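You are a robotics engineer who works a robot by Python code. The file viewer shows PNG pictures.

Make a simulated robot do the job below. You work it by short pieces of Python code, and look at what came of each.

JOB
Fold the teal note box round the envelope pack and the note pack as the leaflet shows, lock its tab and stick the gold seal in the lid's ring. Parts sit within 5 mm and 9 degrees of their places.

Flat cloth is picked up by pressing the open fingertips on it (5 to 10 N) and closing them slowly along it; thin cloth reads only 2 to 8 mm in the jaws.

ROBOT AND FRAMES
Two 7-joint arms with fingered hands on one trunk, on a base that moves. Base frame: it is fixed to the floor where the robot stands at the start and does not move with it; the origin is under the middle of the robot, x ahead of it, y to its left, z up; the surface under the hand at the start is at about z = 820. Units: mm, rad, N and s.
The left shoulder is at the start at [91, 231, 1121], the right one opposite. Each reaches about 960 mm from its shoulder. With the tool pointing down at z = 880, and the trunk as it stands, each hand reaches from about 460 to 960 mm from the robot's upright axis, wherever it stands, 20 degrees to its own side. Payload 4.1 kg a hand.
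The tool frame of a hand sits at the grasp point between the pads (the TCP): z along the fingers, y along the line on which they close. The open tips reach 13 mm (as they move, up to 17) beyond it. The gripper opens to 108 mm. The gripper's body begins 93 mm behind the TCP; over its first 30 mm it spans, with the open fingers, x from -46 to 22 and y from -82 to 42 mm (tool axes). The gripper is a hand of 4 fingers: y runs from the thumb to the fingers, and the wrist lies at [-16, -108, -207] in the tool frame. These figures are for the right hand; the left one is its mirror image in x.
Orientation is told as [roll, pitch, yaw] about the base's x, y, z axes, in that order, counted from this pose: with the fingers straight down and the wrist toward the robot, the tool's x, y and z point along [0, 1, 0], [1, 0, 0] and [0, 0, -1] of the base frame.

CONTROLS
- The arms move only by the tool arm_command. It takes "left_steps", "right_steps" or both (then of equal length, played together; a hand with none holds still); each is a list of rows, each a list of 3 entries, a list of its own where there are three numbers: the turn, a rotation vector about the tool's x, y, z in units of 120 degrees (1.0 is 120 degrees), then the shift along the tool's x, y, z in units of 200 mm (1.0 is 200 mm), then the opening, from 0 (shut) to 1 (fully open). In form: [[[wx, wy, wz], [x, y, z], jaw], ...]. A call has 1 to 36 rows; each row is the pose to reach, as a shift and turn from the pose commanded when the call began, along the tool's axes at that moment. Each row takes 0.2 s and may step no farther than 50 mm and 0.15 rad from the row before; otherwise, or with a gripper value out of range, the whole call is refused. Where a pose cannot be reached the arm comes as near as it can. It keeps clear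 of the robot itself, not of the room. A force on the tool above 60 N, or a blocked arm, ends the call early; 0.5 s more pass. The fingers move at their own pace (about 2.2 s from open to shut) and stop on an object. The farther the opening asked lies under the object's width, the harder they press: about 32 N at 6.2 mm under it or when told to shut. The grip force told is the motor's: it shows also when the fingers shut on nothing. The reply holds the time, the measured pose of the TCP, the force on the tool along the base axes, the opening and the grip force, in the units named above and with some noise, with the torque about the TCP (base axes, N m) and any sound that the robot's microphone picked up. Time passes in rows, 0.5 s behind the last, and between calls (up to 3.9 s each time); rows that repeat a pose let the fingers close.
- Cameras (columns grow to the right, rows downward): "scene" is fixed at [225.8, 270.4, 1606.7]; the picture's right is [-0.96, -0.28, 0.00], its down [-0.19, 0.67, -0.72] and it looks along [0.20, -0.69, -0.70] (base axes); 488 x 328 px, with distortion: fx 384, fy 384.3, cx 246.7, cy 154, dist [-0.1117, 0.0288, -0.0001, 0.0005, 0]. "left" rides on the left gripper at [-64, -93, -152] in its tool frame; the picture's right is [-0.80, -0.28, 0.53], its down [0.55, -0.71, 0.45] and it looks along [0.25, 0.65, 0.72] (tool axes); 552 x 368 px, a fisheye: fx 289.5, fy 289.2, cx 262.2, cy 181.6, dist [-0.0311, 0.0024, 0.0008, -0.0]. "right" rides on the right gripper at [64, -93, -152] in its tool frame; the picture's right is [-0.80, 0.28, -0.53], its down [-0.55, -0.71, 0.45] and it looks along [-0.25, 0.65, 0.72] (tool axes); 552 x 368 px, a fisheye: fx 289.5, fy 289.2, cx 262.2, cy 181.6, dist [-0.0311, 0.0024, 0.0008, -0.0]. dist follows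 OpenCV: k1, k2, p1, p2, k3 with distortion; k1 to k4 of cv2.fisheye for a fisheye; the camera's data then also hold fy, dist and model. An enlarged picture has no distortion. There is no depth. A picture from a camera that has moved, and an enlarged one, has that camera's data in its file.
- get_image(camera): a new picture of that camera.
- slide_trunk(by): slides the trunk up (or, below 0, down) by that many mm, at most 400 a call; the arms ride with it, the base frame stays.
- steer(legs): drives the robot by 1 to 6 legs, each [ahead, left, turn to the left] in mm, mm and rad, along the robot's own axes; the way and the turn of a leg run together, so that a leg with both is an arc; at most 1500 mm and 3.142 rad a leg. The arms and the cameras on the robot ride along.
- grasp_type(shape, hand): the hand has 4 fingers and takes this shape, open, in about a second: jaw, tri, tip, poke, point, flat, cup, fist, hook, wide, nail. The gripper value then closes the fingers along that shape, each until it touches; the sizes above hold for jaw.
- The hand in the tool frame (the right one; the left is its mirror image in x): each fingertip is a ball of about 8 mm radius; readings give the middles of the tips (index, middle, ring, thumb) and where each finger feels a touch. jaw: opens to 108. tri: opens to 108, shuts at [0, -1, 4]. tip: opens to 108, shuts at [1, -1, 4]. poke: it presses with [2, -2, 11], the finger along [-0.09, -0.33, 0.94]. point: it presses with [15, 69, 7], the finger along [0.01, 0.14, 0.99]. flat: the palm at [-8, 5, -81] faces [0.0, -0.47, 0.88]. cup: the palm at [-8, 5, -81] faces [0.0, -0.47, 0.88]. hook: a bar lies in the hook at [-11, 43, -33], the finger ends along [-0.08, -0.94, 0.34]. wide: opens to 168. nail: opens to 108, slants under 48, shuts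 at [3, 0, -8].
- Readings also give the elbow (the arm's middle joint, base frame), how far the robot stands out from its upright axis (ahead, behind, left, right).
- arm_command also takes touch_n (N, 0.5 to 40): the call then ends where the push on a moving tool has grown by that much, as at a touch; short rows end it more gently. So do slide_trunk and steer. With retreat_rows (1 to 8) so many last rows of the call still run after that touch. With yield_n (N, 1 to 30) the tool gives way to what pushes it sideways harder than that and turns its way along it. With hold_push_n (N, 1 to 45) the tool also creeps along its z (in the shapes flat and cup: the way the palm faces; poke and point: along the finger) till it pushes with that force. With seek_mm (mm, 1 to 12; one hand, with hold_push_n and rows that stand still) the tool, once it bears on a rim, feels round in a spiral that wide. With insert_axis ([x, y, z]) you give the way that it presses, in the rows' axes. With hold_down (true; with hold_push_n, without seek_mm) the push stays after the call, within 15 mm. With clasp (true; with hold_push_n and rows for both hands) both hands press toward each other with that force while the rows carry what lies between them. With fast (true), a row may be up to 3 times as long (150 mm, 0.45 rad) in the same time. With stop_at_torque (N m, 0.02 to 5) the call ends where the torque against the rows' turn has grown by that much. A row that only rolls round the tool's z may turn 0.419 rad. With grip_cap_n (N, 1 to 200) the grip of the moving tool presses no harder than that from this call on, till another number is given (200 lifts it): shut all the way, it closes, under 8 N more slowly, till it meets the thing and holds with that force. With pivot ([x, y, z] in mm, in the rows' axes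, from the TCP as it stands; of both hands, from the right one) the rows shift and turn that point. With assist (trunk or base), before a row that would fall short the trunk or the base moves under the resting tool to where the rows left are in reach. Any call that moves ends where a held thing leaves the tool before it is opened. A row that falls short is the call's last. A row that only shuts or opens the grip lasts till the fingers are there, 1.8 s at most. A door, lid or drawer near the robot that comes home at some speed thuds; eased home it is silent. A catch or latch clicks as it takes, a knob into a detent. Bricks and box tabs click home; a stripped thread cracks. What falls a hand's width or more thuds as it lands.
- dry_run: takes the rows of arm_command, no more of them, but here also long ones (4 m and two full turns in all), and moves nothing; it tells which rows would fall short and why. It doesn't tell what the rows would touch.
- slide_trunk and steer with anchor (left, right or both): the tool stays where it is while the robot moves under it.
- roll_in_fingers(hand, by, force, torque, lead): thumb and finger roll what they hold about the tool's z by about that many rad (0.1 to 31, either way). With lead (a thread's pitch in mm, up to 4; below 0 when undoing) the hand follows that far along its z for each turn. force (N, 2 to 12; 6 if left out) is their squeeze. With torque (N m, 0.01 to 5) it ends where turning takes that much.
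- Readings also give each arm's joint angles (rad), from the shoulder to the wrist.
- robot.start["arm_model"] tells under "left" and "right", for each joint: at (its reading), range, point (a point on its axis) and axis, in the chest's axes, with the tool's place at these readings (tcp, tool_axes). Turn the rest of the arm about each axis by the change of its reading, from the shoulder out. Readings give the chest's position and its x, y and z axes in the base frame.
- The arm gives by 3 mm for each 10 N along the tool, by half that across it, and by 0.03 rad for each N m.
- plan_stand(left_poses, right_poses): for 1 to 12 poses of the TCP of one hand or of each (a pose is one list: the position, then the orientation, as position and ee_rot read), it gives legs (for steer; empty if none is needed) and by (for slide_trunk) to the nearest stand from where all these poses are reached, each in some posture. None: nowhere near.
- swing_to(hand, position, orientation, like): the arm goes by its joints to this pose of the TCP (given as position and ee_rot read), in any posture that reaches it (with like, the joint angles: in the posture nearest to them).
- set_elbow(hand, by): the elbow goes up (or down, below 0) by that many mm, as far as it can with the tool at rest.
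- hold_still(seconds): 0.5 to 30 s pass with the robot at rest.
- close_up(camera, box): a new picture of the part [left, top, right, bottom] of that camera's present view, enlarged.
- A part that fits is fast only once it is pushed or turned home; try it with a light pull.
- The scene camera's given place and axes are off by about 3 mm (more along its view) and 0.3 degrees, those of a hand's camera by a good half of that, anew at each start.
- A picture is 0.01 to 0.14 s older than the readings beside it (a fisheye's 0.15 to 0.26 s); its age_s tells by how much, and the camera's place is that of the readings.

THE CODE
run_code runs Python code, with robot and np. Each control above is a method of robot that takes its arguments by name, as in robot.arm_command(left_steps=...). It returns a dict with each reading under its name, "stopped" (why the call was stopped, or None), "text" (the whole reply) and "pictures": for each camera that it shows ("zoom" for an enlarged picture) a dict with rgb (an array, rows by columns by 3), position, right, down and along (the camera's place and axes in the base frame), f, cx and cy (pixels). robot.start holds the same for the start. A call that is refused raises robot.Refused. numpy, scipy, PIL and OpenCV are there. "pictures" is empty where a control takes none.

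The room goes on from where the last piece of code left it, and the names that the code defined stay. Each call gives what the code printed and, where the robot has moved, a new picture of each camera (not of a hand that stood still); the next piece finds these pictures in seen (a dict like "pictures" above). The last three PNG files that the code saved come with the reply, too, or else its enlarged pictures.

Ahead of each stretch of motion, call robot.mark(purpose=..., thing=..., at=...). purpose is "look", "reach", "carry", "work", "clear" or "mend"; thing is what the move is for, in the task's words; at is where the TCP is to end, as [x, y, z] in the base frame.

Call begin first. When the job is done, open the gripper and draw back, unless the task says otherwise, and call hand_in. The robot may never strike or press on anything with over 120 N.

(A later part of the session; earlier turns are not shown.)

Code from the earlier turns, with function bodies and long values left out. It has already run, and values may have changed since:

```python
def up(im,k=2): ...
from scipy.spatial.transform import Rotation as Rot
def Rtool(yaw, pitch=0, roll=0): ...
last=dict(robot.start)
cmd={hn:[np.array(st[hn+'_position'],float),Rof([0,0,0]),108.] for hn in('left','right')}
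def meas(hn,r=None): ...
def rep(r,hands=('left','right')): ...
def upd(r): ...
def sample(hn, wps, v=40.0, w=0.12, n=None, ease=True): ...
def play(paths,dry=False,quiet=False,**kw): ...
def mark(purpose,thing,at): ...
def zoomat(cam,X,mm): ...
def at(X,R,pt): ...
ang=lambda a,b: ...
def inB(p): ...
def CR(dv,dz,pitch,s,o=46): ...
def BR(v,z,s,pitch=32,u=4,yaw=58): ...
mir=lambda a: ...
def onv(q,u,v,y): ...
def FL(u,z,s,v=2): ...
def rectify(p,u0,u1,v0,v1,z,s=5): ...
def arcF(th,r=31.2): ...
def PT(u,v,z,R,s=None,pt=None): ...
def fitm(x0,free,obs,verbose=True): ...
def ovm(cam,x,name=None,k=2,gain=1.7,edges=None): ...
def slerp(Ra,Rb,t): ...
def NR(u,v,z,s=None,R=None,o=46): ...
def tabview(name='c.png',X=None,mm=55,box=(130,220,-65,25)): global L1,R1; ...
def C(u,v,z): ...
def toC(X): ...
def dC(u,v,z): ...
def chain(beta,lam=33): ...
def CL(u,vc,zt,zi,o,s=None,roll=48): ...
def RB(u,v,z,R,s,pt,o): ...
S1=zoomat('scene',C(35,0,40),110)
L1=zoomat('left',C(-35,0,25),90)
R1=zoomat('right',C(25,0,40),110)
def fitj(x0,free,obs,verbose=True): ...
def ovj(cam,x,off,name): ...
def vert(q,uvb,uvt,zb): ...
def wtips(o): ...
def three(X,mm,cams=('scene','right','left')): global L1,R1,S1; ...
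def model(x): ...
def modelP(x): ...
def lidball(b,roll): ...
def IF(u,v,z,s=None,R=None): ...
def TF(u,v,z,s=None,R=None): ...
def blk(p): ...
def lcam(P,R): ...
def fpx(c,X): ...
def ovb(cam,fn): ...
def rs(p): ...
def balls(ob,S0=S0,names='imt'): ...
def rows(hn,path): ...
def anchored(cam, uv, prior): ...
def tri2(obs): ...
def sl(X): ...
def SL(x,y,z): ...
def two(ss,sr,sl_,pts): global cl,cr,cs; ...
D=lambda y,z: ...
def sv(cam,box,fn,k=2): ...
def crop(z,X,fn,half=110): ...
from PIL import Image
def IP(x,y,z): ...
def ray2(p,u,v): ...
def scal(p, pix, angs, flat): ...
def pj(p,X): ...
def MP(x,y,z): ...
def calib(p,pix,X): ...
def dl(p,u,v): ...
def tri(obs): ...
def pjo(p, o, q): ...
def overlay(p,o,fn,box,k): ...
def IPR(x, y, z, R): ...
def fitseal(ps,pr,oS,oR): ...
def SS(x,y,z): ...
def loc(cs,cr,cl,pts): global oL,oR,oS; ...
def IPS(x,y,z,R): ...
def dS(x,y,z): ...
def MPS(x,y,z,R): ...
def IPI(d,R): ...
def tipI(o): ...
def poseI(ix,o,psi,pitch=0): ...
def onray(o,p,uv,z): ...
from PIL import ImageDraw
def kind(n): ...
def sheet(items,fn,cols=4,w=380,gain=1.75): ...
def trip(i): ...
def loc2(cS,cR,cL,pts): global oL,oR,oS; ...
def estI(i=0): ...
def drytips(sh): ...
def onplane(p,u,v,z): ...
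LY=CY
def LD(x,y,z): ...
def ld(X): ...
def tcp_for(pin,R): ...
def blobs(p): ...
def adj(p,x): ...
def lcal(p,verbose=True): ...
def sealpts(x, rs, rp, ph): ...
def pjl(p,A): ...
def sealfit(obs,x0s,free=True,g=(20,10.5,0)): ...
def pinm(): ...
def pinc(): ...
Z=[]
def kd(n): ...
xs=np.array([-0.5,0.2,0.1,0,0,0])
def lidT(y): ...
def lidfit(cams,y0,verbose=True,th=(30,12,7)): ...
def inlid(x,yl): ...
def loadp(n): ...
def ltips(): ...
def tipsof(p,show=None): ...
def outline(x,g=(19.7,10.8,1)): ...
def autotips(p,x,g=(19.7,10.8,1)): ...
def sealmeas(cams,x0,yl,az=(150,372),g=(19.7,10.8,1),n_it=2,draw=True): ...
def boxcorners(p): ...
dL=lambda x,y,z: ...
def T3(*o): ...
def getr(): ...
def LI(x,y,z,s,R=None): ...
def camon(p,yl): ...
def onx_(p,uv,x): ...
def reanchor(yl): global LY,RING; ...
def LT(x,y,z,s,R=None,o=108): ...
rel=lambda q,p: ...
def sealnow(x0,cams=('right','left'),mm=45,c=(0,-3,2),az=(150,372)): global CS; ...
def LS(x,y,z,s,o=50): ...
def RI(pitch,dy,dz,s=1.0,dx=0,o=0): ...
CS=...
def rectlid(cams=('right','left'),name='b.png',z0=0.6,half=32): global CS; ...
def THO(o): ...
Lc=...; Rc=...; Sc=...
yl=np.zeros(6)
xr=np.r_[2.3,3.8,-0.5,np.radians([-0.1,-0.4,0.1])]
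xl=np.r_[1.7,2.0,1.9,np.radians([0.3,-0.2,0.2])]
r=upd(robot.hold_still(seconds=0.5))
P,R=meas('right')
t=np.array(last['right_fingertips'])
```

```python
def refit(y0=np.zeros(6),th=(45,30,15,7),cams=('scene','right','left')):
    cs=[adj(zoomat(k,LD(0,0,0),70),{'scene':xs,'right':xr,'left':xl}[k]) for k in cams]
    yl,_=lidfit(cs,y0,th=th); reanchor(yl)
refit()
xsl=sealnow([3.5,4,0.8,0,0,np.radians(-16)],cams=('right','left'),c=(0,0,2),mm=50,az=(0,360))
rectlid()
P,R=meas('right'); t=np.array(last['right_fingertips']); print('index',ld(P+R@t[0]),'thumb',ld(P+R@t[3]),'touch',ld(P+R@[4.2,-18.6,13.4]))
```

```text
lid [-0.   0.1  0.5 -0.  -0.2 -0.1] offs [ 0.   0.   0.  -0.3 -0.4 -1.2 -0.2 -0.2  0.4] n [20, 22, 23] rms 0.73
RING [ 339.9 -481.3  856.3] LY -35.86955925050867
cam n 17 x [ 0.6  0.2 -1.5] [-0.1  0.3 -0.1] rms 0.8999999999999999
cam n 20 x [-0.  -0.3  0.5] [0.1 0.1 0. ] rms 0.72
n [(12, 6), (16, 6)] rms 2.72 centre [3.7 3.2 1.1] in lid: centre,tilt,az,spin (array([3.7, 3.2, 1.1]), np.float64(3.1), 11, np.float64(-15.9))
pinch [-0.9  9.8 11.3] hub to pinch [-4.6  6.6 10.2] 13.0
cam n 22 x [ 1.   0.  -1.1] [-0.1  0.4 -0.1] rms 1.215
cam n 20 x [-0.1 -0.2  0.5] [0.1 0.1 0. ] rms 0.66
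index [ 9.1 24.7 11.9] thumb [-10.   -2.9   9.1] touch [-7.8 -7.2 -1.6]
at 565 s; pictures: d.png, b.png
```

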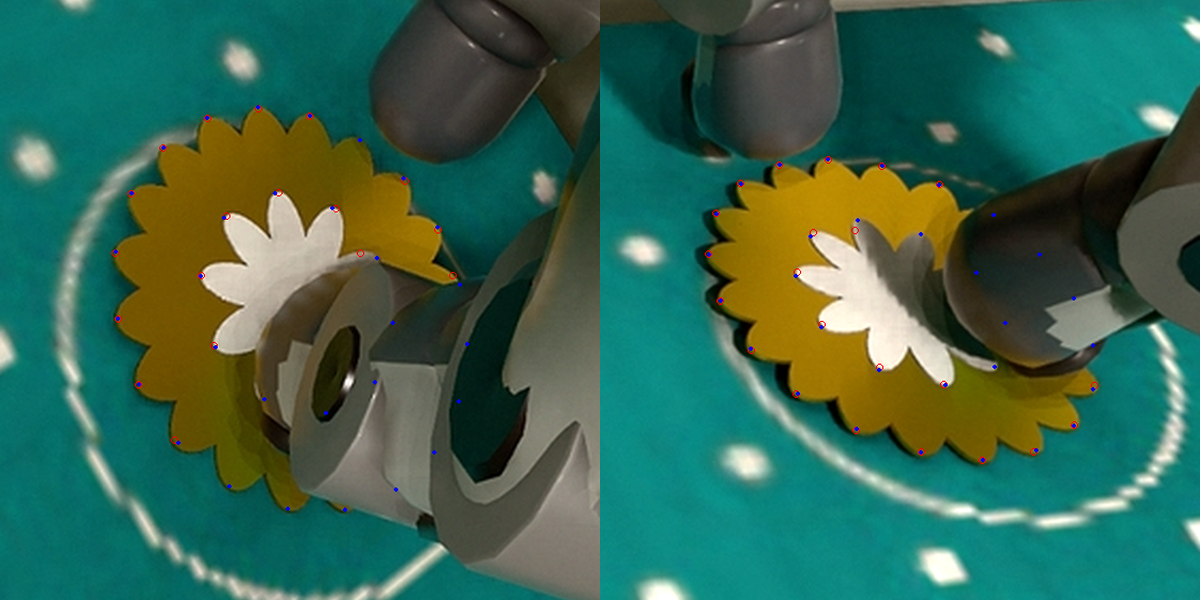

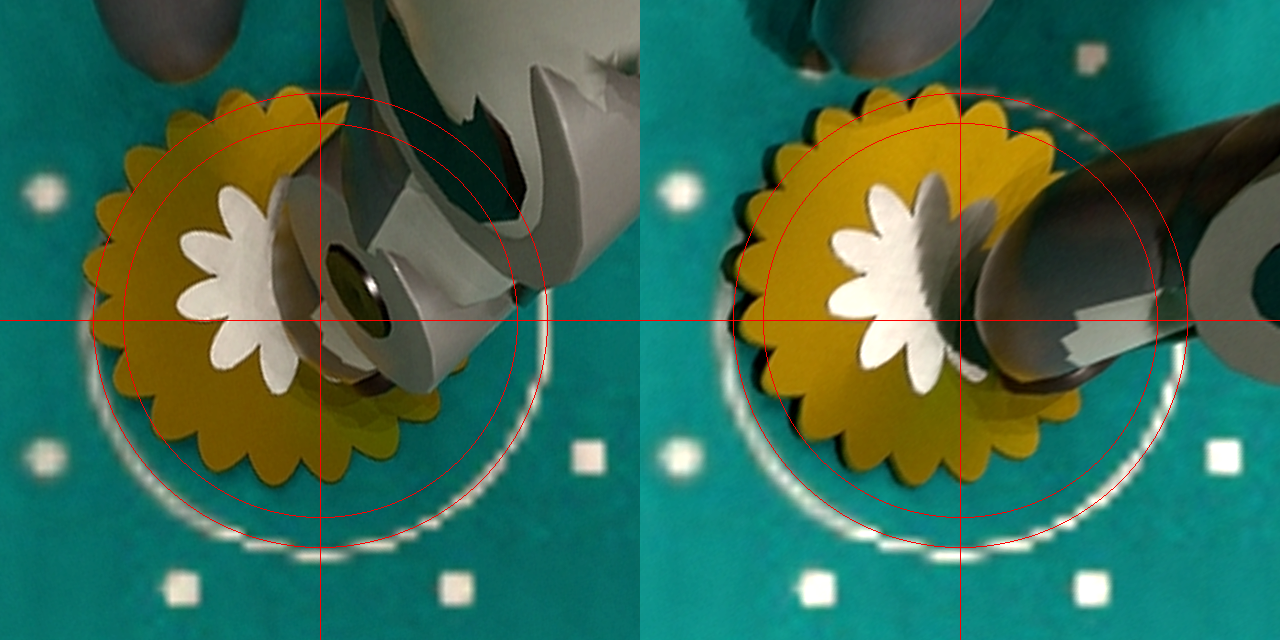

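```python
sel=[n for n in Z if 985<int(n.split('_')[0])<1570]
print(len(sel))
sheet(sel[:30],'a.png',cols=6,w=320); sheet(sel[30:60],'b.png',cols=6,w=320); sheet(sel[60:],'c.png',cols=6,w=320)
```

```text
73
at 565 s; pictures: a.png, b.png, c.png
```

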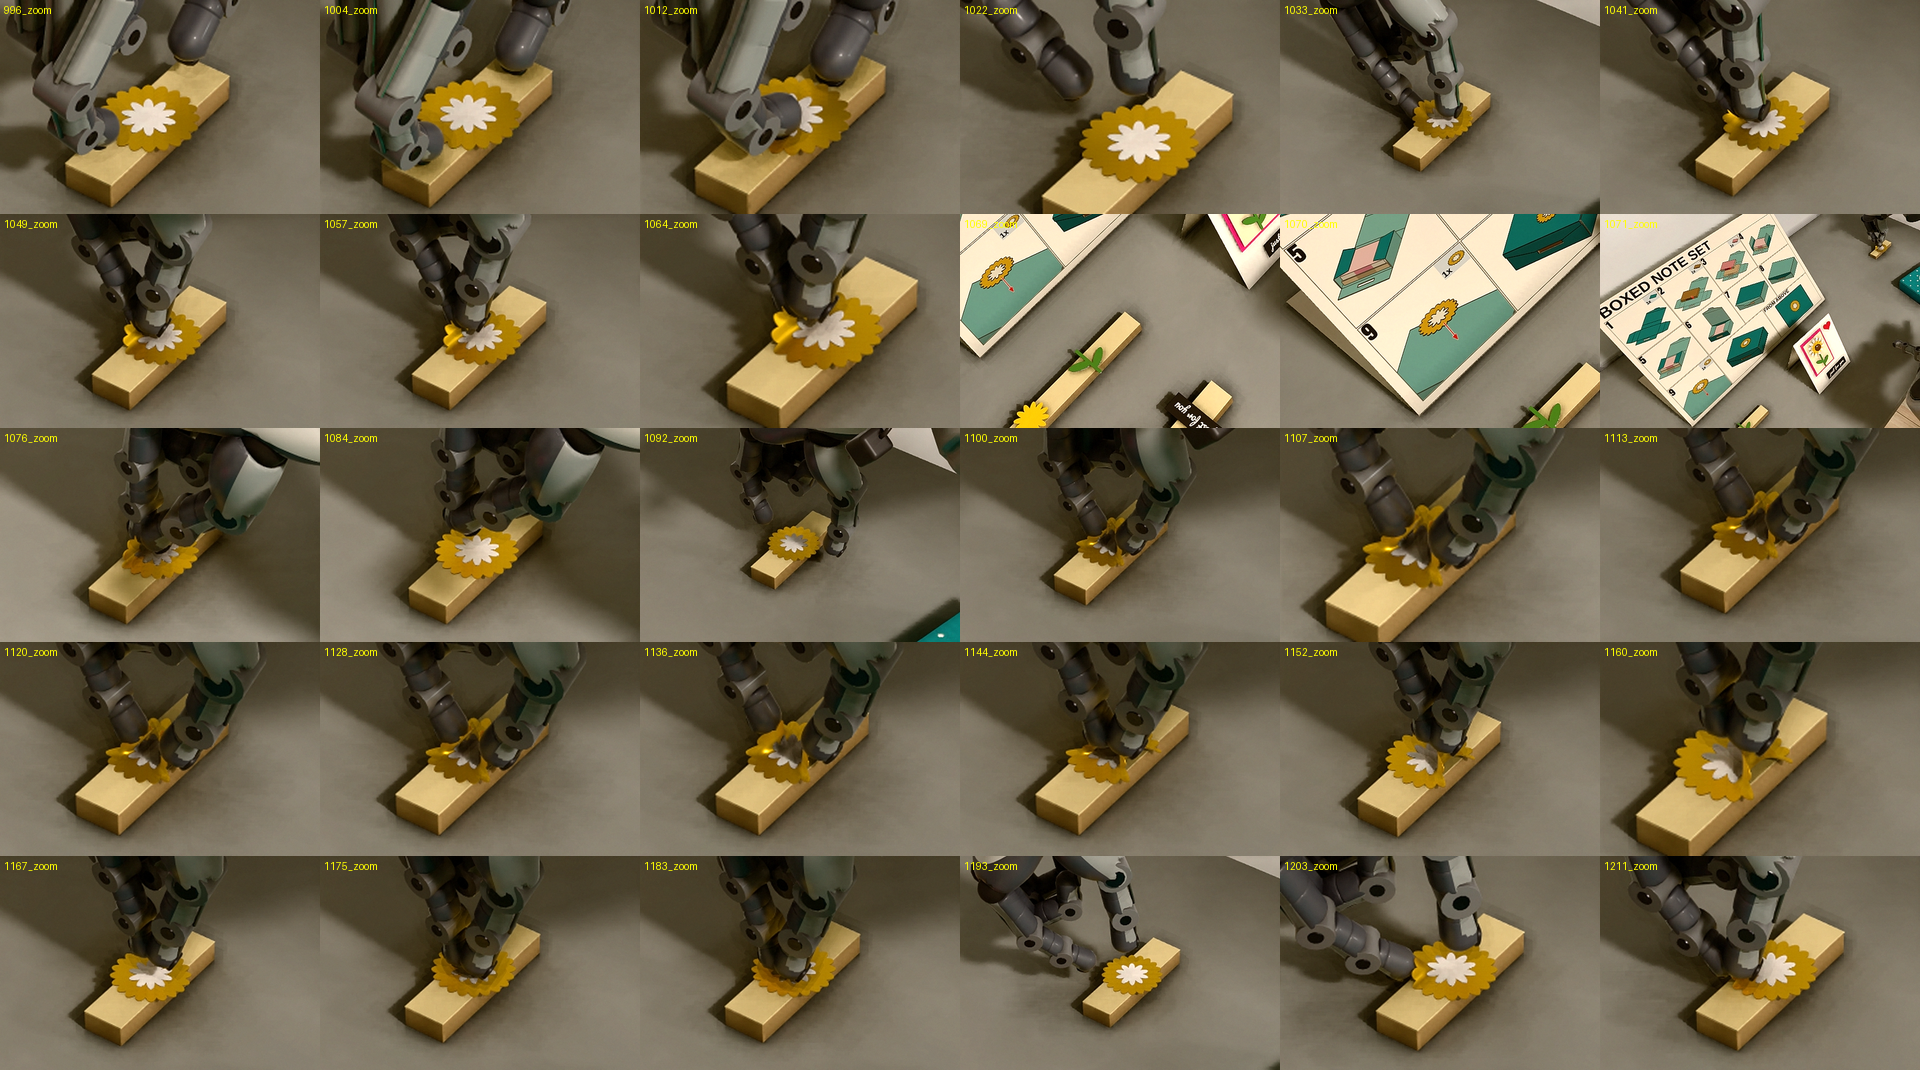

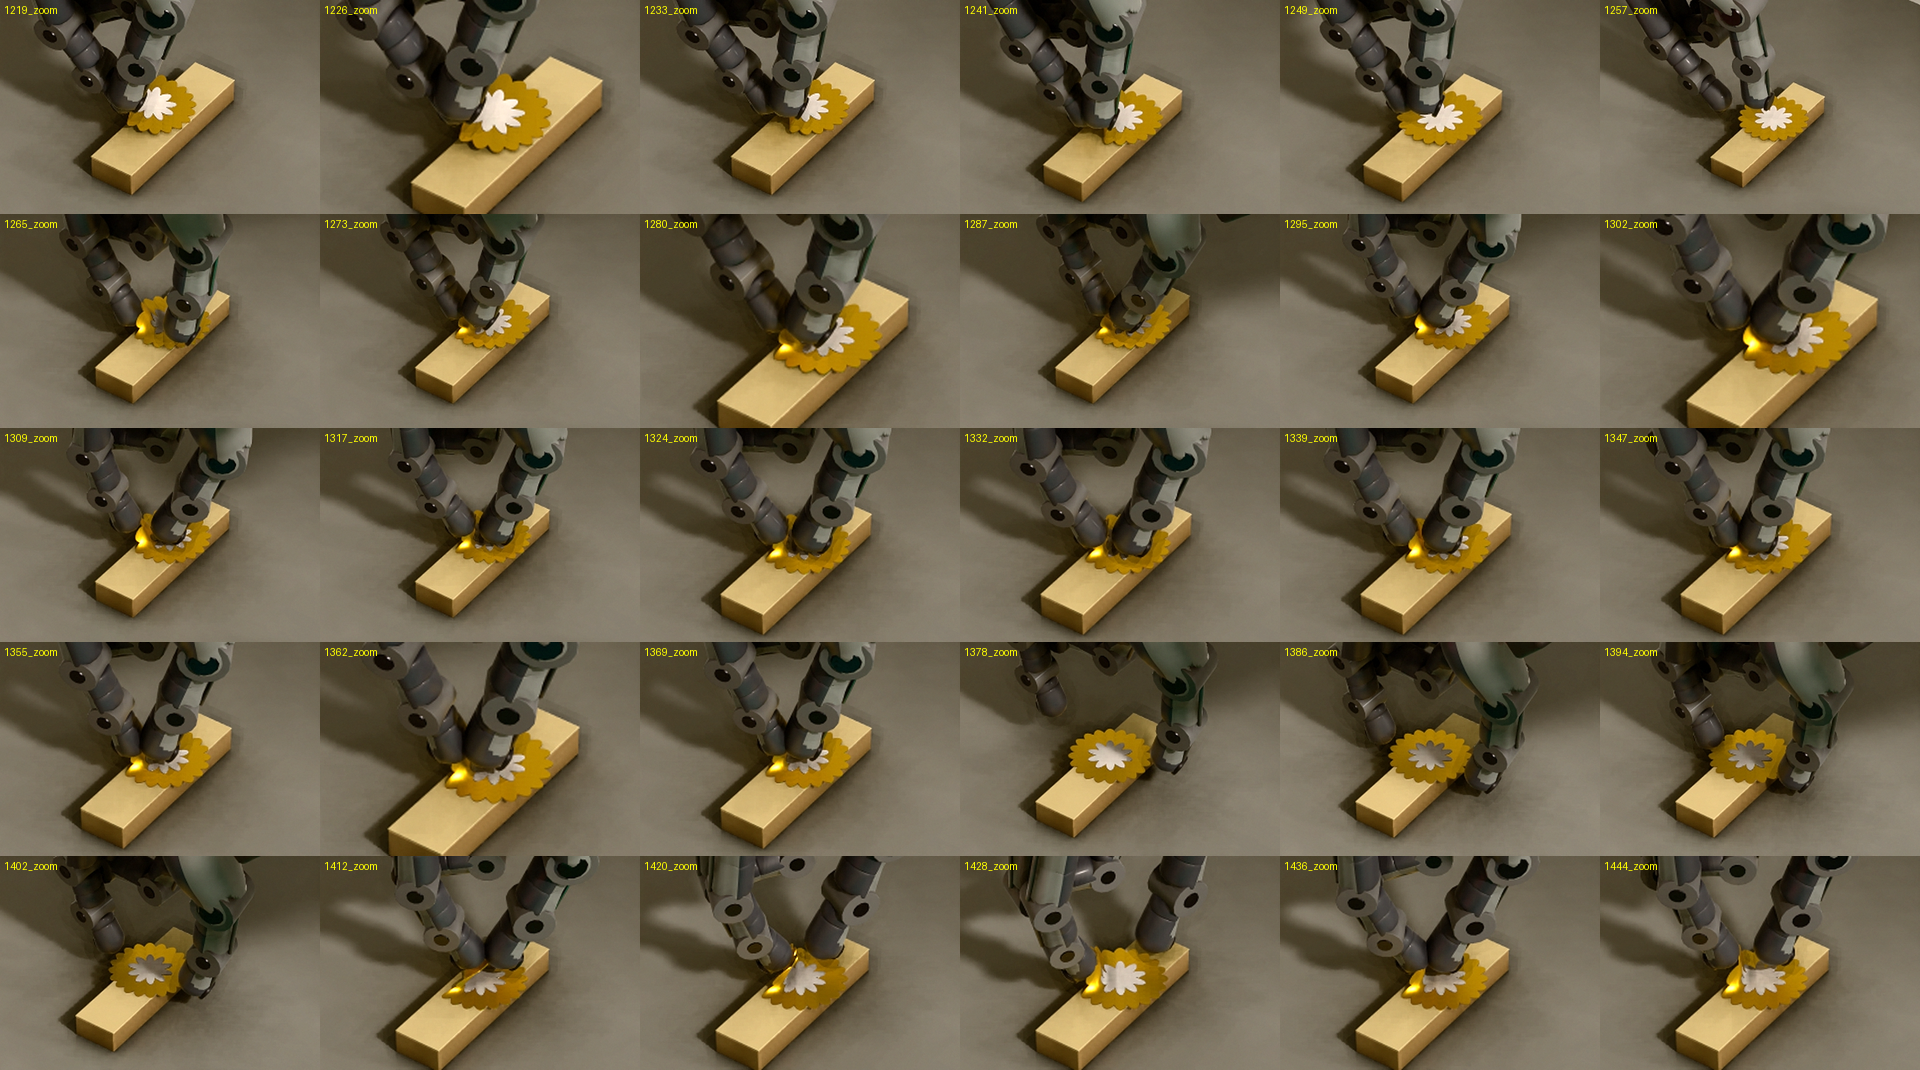

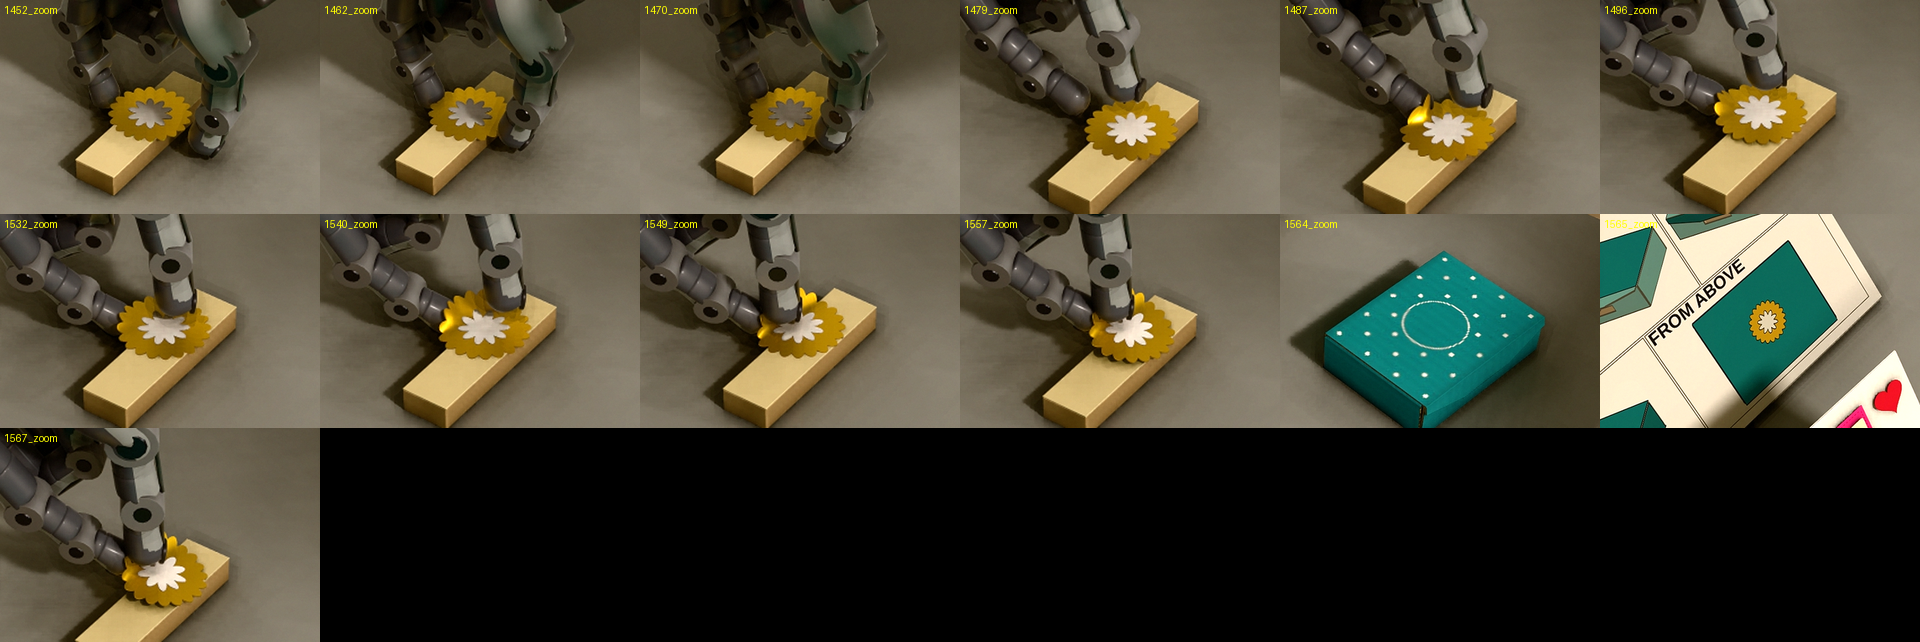

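```python
OFR=np.array([4.5,-1.0,1.7]); NT=np.array([2.2,9.45,13.9])
SCN=np.array([3.7,3.2,0]); AZ=50
def ua(az): return np.array([np.cos(np.radians(az)),np.sin(np.radians(az)),0])
RN=Rtool(LY+90-AZ,-40,0)
def NP(X,s=1.5,R=None,o=0):
    R=RN if R is None else R; return (at(LD(*(np.array(X,float)-OFR)),R,NT),R,o,s)
def nailm():
    P,R=meas('right'); t=np.array(last['right_fingertips'][0]); return ld(P+R@(t+NT-[2.2,6.6,3.3]))+OFR
Pr,Rr=cmd['right'][:2]
wr_=[(Pr+dL(0,0,7),Rr,20,2.5),NP(SCN+27*ua(AZ)+[0,0,7],3,slerp(Rr,RN,0.6),0),NP(SCN+27*ua(AZ)+[0,0,3],1.5)]
pr=sample('right',wr_,w=0.07); print(len(pr))
for q in pr[::2]:
    hf=q[2]/2+7; print(round(q[2]),'nail',np.round(ld(q[0]+q[1]@(NT+[0,hf-7,0]))+OFR,1),'thumb',np.round(ld(q[0]+q[1]@[2,-hf,3])+OFR,1),'cam',np.round(ld(q[0]+q[1]@[64,-93,-152])))
play({'right':pr+[NP(SCN+12*ua(AZ)+[0,0,11])[:3]]},dry=True)
print(ld(CS[1]['position']),ltips())
```

```text
17
20 nail [12.3 25.1  5.1] thumb [-8.8 -5.6 12.7] cam [ -12. -113.  159.]
20 nail [12.3 25.1  9.1] thumb [-8.8 -5.6 16.8] cam [ -12. -113.  163.]
17 nail [12.  23.7  8.8] thumb [-7.3 -3.9 19.1] cam [  -6. -104.  171.]
12 nail [14.6 23.1  7.5] thumb [-1.2  1.2 21.3] cam [  9. -86. 182.]
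6 nail [18.9 23.9  6.8] thumb [ 7.2  8.2 22.7] cam [ 27. -64. 190.]
1 nail [21.1 24.   6.9] thumb [13.6 14.3 23.3] cam [ 44. -43. 196.]
0 nail [21.4 24.3  6.2] thumb [15.5 16.9 23.5] cam [ 59. -24. 199.]
0 nail [21.4 24.3  4.6] thumb [16.6 18.6 22.9] cam [ 71.  -7. 197.]
0 nail [21.1 23.9  3. ] thumb [17.3 19.7 21.9] cam [ 82.   7. 194.]
every row is in reach
right fingertips at the last pose, as now bent (base frame): [[370.0, -482.0, 868.0], [390.0, -491.0, 924.0], [392.0, -509.0, 933.0], [344.0, -484.0, 890.0]]
[ 124.2 -115.5  154.6] (array([83.5, 17.8, -7.4]), array([ 79.4, -46.9, -10.1]))
at 565 s; pictures: scene
```

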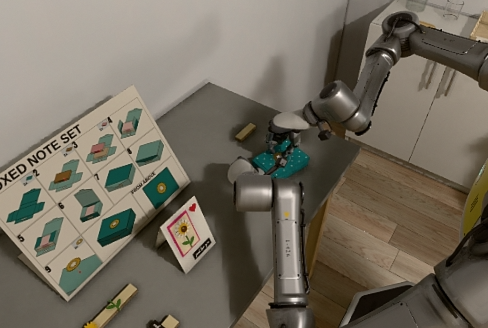

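```python
mark('mend','gold seal',pr[-1][0])
r=play({'right':pr+[pr[-1]]*2})
print('nail',nailm())
xsl=sealnow(xsl,cams=('right','left'),c=(0,0,2),mm=50,az=(100,380))
three(LD(14,16,4),24)
```

```text
t 569.7 stopped None
right [373.8, -482.4, 873.1] rot [ 0.6 39.5  3.6] F [-0.4, 0.5, 0.1] T [-0.03, 0.02, 0.03] open 0.0 grip 10.3
   tips [[2.2, 4.4, 3.4], [-9.3, -2.4, -61.7], [-27.5, -4.7, -70.4], [1.4, -7.9, 4.2]] cmd-meas [-2.2 -2.2  1.2]
  > left_mean force: [0.04, -0.06, -0.27]
  > right_mean force: [0.06, -0.01, 0.03]
  > right joints allow a turn about the tool's z of: [1.571, -1.396]
nail [23.2 23.1  3.1]
cam n 22 x [ 1.7 -1.9  1.4] [0.5 0.5 0.1] rms 0.99
cam n 23 x [ 0.  -0.3  0.1] [0.1 0.  0. ] rms 0.705
n [(15, 7), (15, 7)] rms 0.91 centre [3.7 3.2 0.6] in lid: centre,tilt,az,spin (array([3.7, 3.2, 0.6]), np.float64(0.5), 108, np.float64(-16.0))
pinch [18.9 26.8 14.7] hub to pinch [15.2 23.6 14.1] 31.4
at 573 s; pictures: scene, right, a.png, b.png, c.png
```

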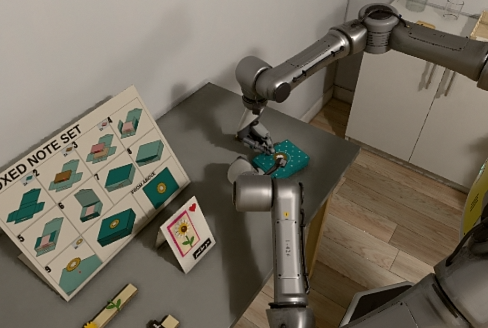

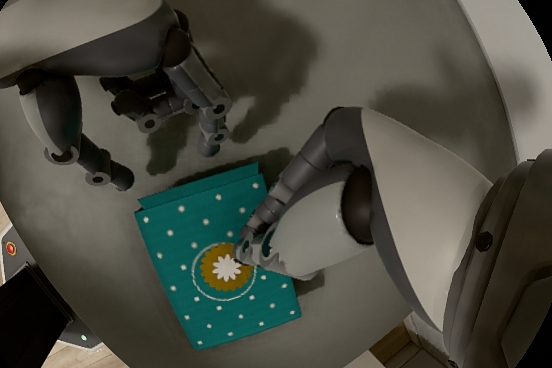

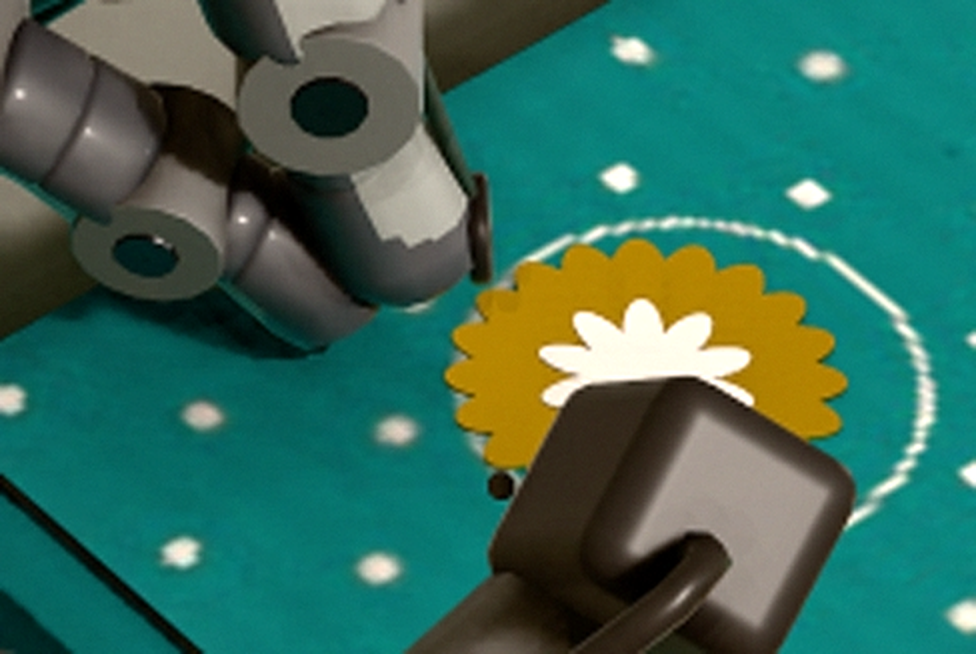

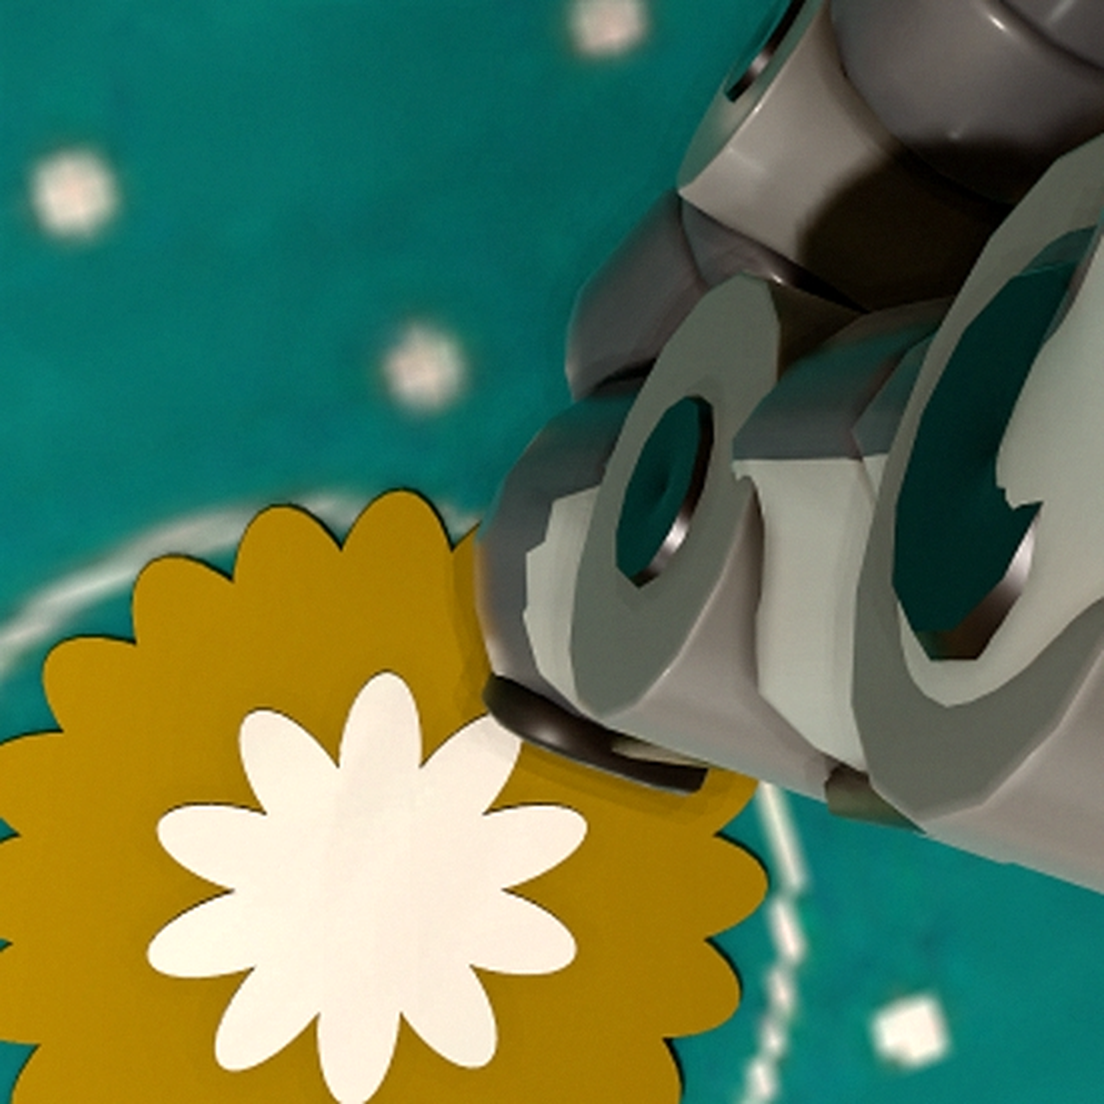

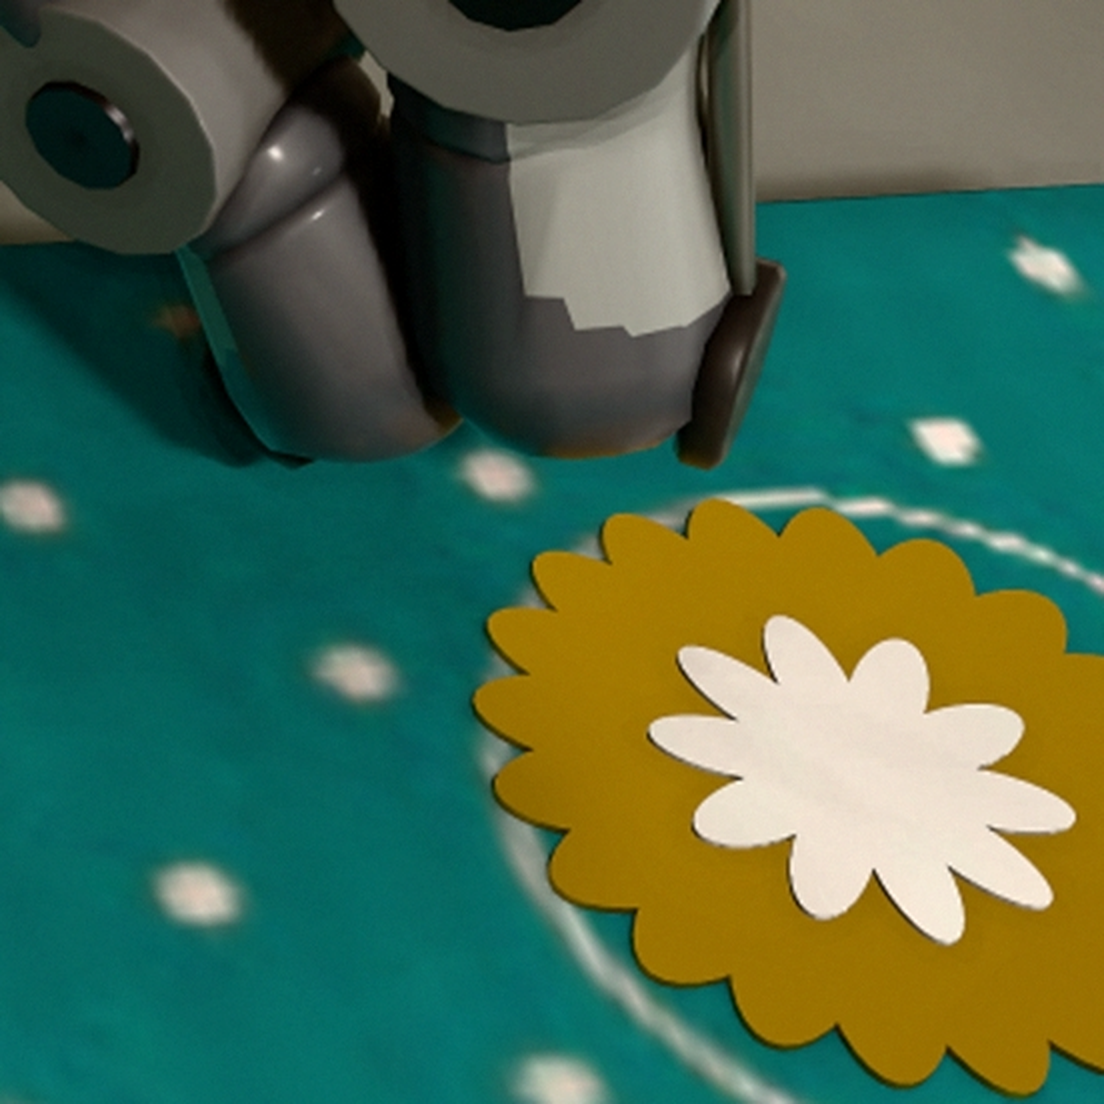

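```python
def cal3(X,mm):
    # enlarged pictures round X, with the camera corrections of wider views of the lid's dots
    out={}
    for k,x0 in (('scene',xs),('right',xr),('left',xl)):
        w0=zoomat(k,LD(0,0,0),60); w1=camon(adj(w0,x0),np.zeros(6))
        A0=np.array([w0['right'],w0['down'],w0['along']]).T; A1=np.array([w1['right'],w1['down'],w1['along']]).T
        x=np.r_[np.array(w1['position'])-w0['position'],Rot.from_matrix(A1@np.linalg.inv(A0)).as_rotvec()]
        out[k]=adj(zoomat(k,X,mm),x)
    for k,n in (('scene','a'),('right','b'),('left','c')):
        Image.fromarray(up(np.clip(out[k]['rgb']*2.4,0,255).astype(np.uint8),2)).save(n+'.png')
    return out['scene'],out['right'],out['left']
Sq,Rq,Lq=cal3(LD(14,16,4),24)
print('nail',T3((Sq,(325,350)),(Lq,(297,464))),'DIP face',T3((Sq,(146,256)),(Lq,(82,135))),'thumb nail',T3((Sq,(484,281)),(Lq,(703,466)),(Rq,(490,690))))
P,R=meas('right'); t=np.array(last['right_fingertips']); print('FK index',ld(P+R@t[0]),'thumb',ld(P+R@t[3]),'nail',nailm())
ims=[]
for p in (Sq,Lq):
    im=Image.fromarray(up(np.clip(p['rgb']*2.6,0,255).astype(np.uint8),2)); d=ImageDraw.Draw(im)
    for X,r_,col in ((ld(P+R@t[0])+OFR,8,(255,0,0)),(ld(P+R@t[3])+OFR,8,(255,255,0)),(nailm(),0.3,(255,255,255))):
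        u,v=pj(p,LD(*X)); s=2*p['f']*r_/np.linalg.norm(LD(*X)-p['position']); d.ellipse([u-s,v-s,u+s,v+s],outline=col)
    ims.append(im)
ims[0].save('a.png'); ims[1].save('c.png')
```

```text
cam n 22 x [-1.8  0.9 -0.3] [-0.  -0.   0.1] rms 0.615
cam n 24 x [ 1.7 -1.8  1.4] [0.5 0.5 0.1] rms 0.855
cam n 25 x [ 0.2 -0.2  0.1] [0.1 0.1 0. ] rms 0.63
nail (array([31.8, 19.2,  9.4]), np.float64(0.5)) DIP face (array([42.4, 33.2, 19.4]), np.float64(1.8)) thumb nail (array([17. , 11.3, 16.4]), np.float64(2.0))
FK index [21.6 27.7 11.4] thumb [14.6 20.5 18.6] nail [23.2 23.1  3.1]
at 576 s; pictures: b.png, a.png, c.png
```

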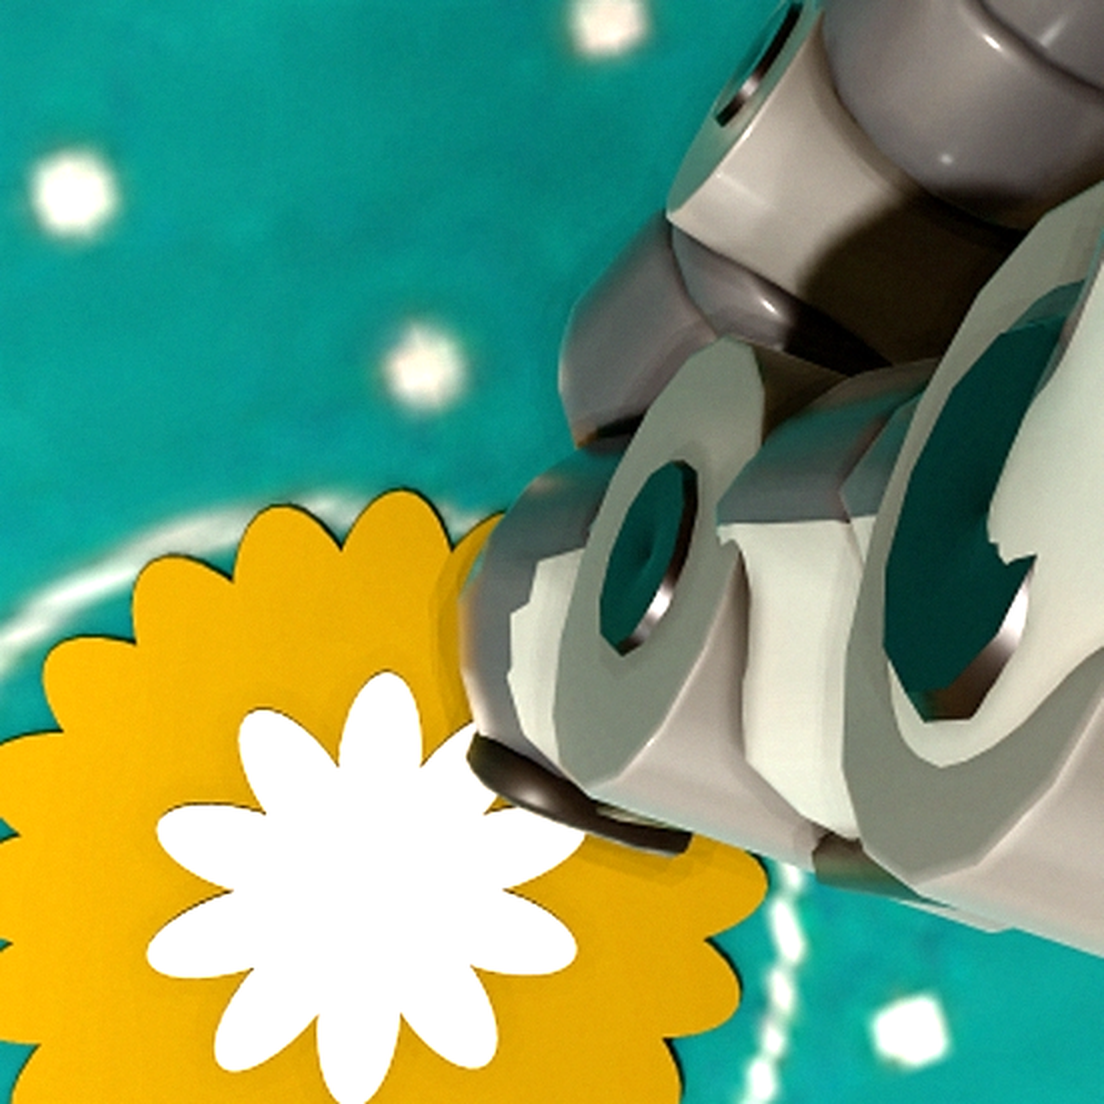

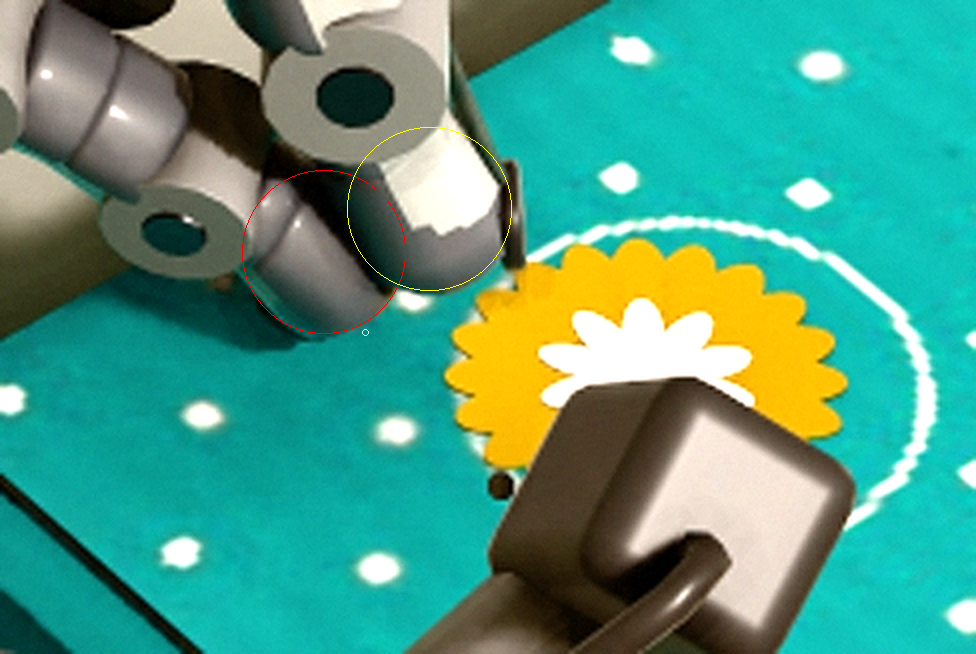

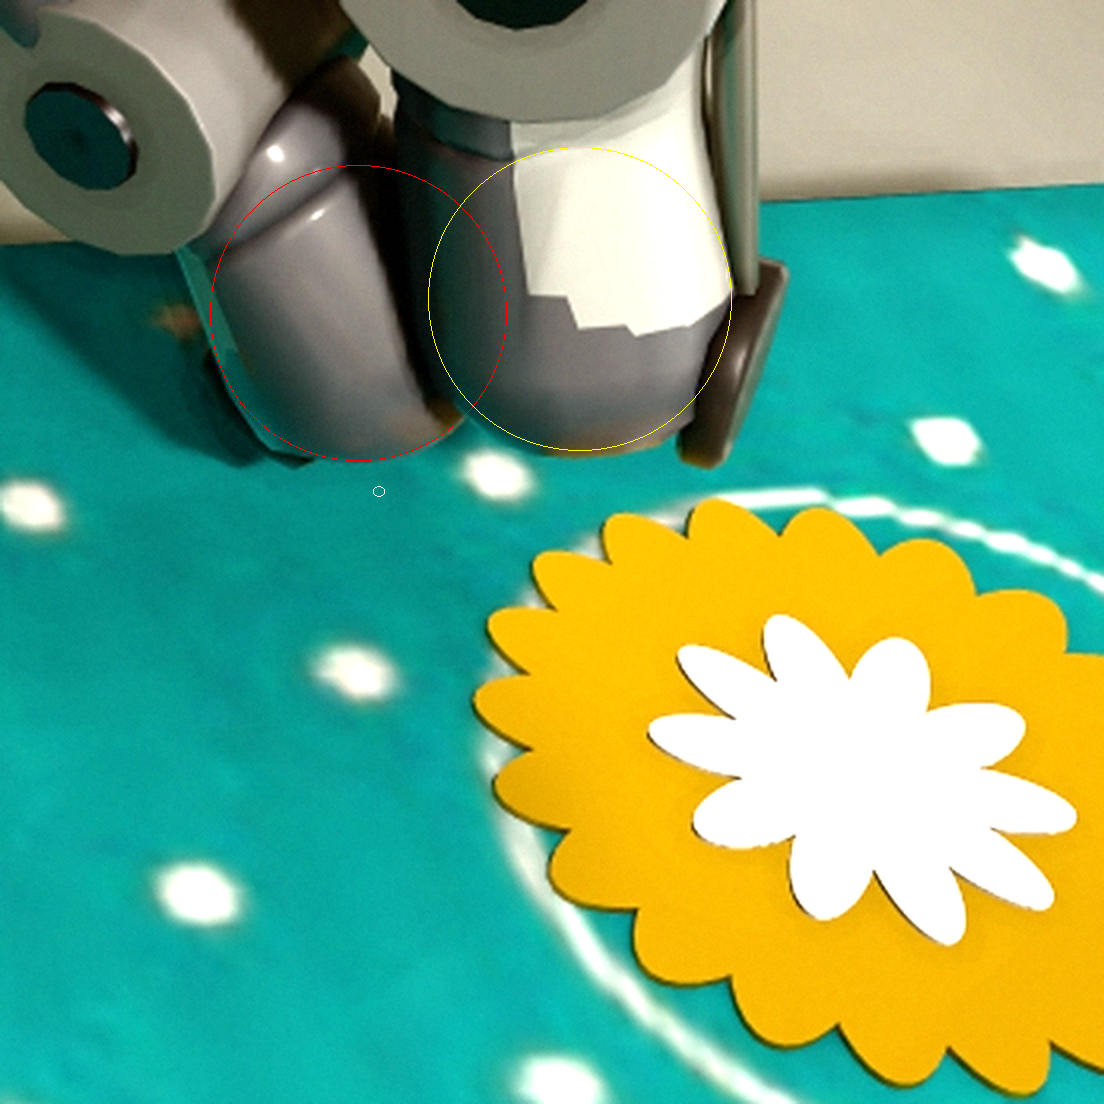

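```python
NOF=np.array([0,3.6,9.6]); I0_=np.array([1.5,12,3.3]); NT=I0_+NOF; OFR=np.array([4.5,-1.0,1.2])
def nailm():
    P,R=meas('right'); t=np.array(last['right_fingertips'][0]); return ld(P+R@(t+NOF))+OFR
def AL(a,l,z): return SCN+a*ua(AZ)+l*ua(AZ+90)+[0,0,z]
def al(X): d=np.array(X)-SCN; return np.round([d@ua(AZ),d@ua(AZ+90),d[2]],1)
wr_=[NP(AL(28,5,4),1.5,o=8),NP(AL(26,9,3),1.0,o=8),NP(AL(25,9.5,0),0.8,o=8)]
pr=sample('right',wr_); pr=[(q[0],q[1],8) for q in pr]; print(len(pr))
mark('mend','gold seal',pr[-1][0])
r=play({'right':pr+[pr[-1]]*2})
print('nail',nailm(),al(nailm()))
Sq,Rq,Lq=cal3(LD(12,18,3),24)
```

```text
16
t 580.1 stopped None
right [366.4, -491.9, 874.6] rot [ 0.6 39.5  3.6] F [0.1, -0.1, -0.1] T [-0.02, 0.0, 0.02] open 8.6 grip 0.0
   tips [[1.2, 11.9, 4.5], [-9.3, -4.2, -50.8], [-27.2, -7.3, -60.8], [0.1, -12.4, 2.8]] cmd-meas [-1.5 -2.   0.4]
  > left_mean force: [-0.47, -0.36, 0.02]
  > right_mean force: [0.08, 0.26, -0.09]
  > right joints allow a turn about the tool's z of: [1.571, -1.396]
nail [14.4 28.2 -1.2] [26.   7.8 -1.2]
cam n 23 x [-2.   1.  -0.5] [-0.  -0.   0.1] rms 0.615
cam n 22 x [ 1.3 -2.  -0.1] [ 0.4  0.3 -0. ] rms 0.915
cam n 27 x [-0.  -0.2  0.1] [ 0.  -0.   0.1] rms 1.0499999999999998
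at 580 s; pictures: scene, right, a.png, b.png, c.png
```

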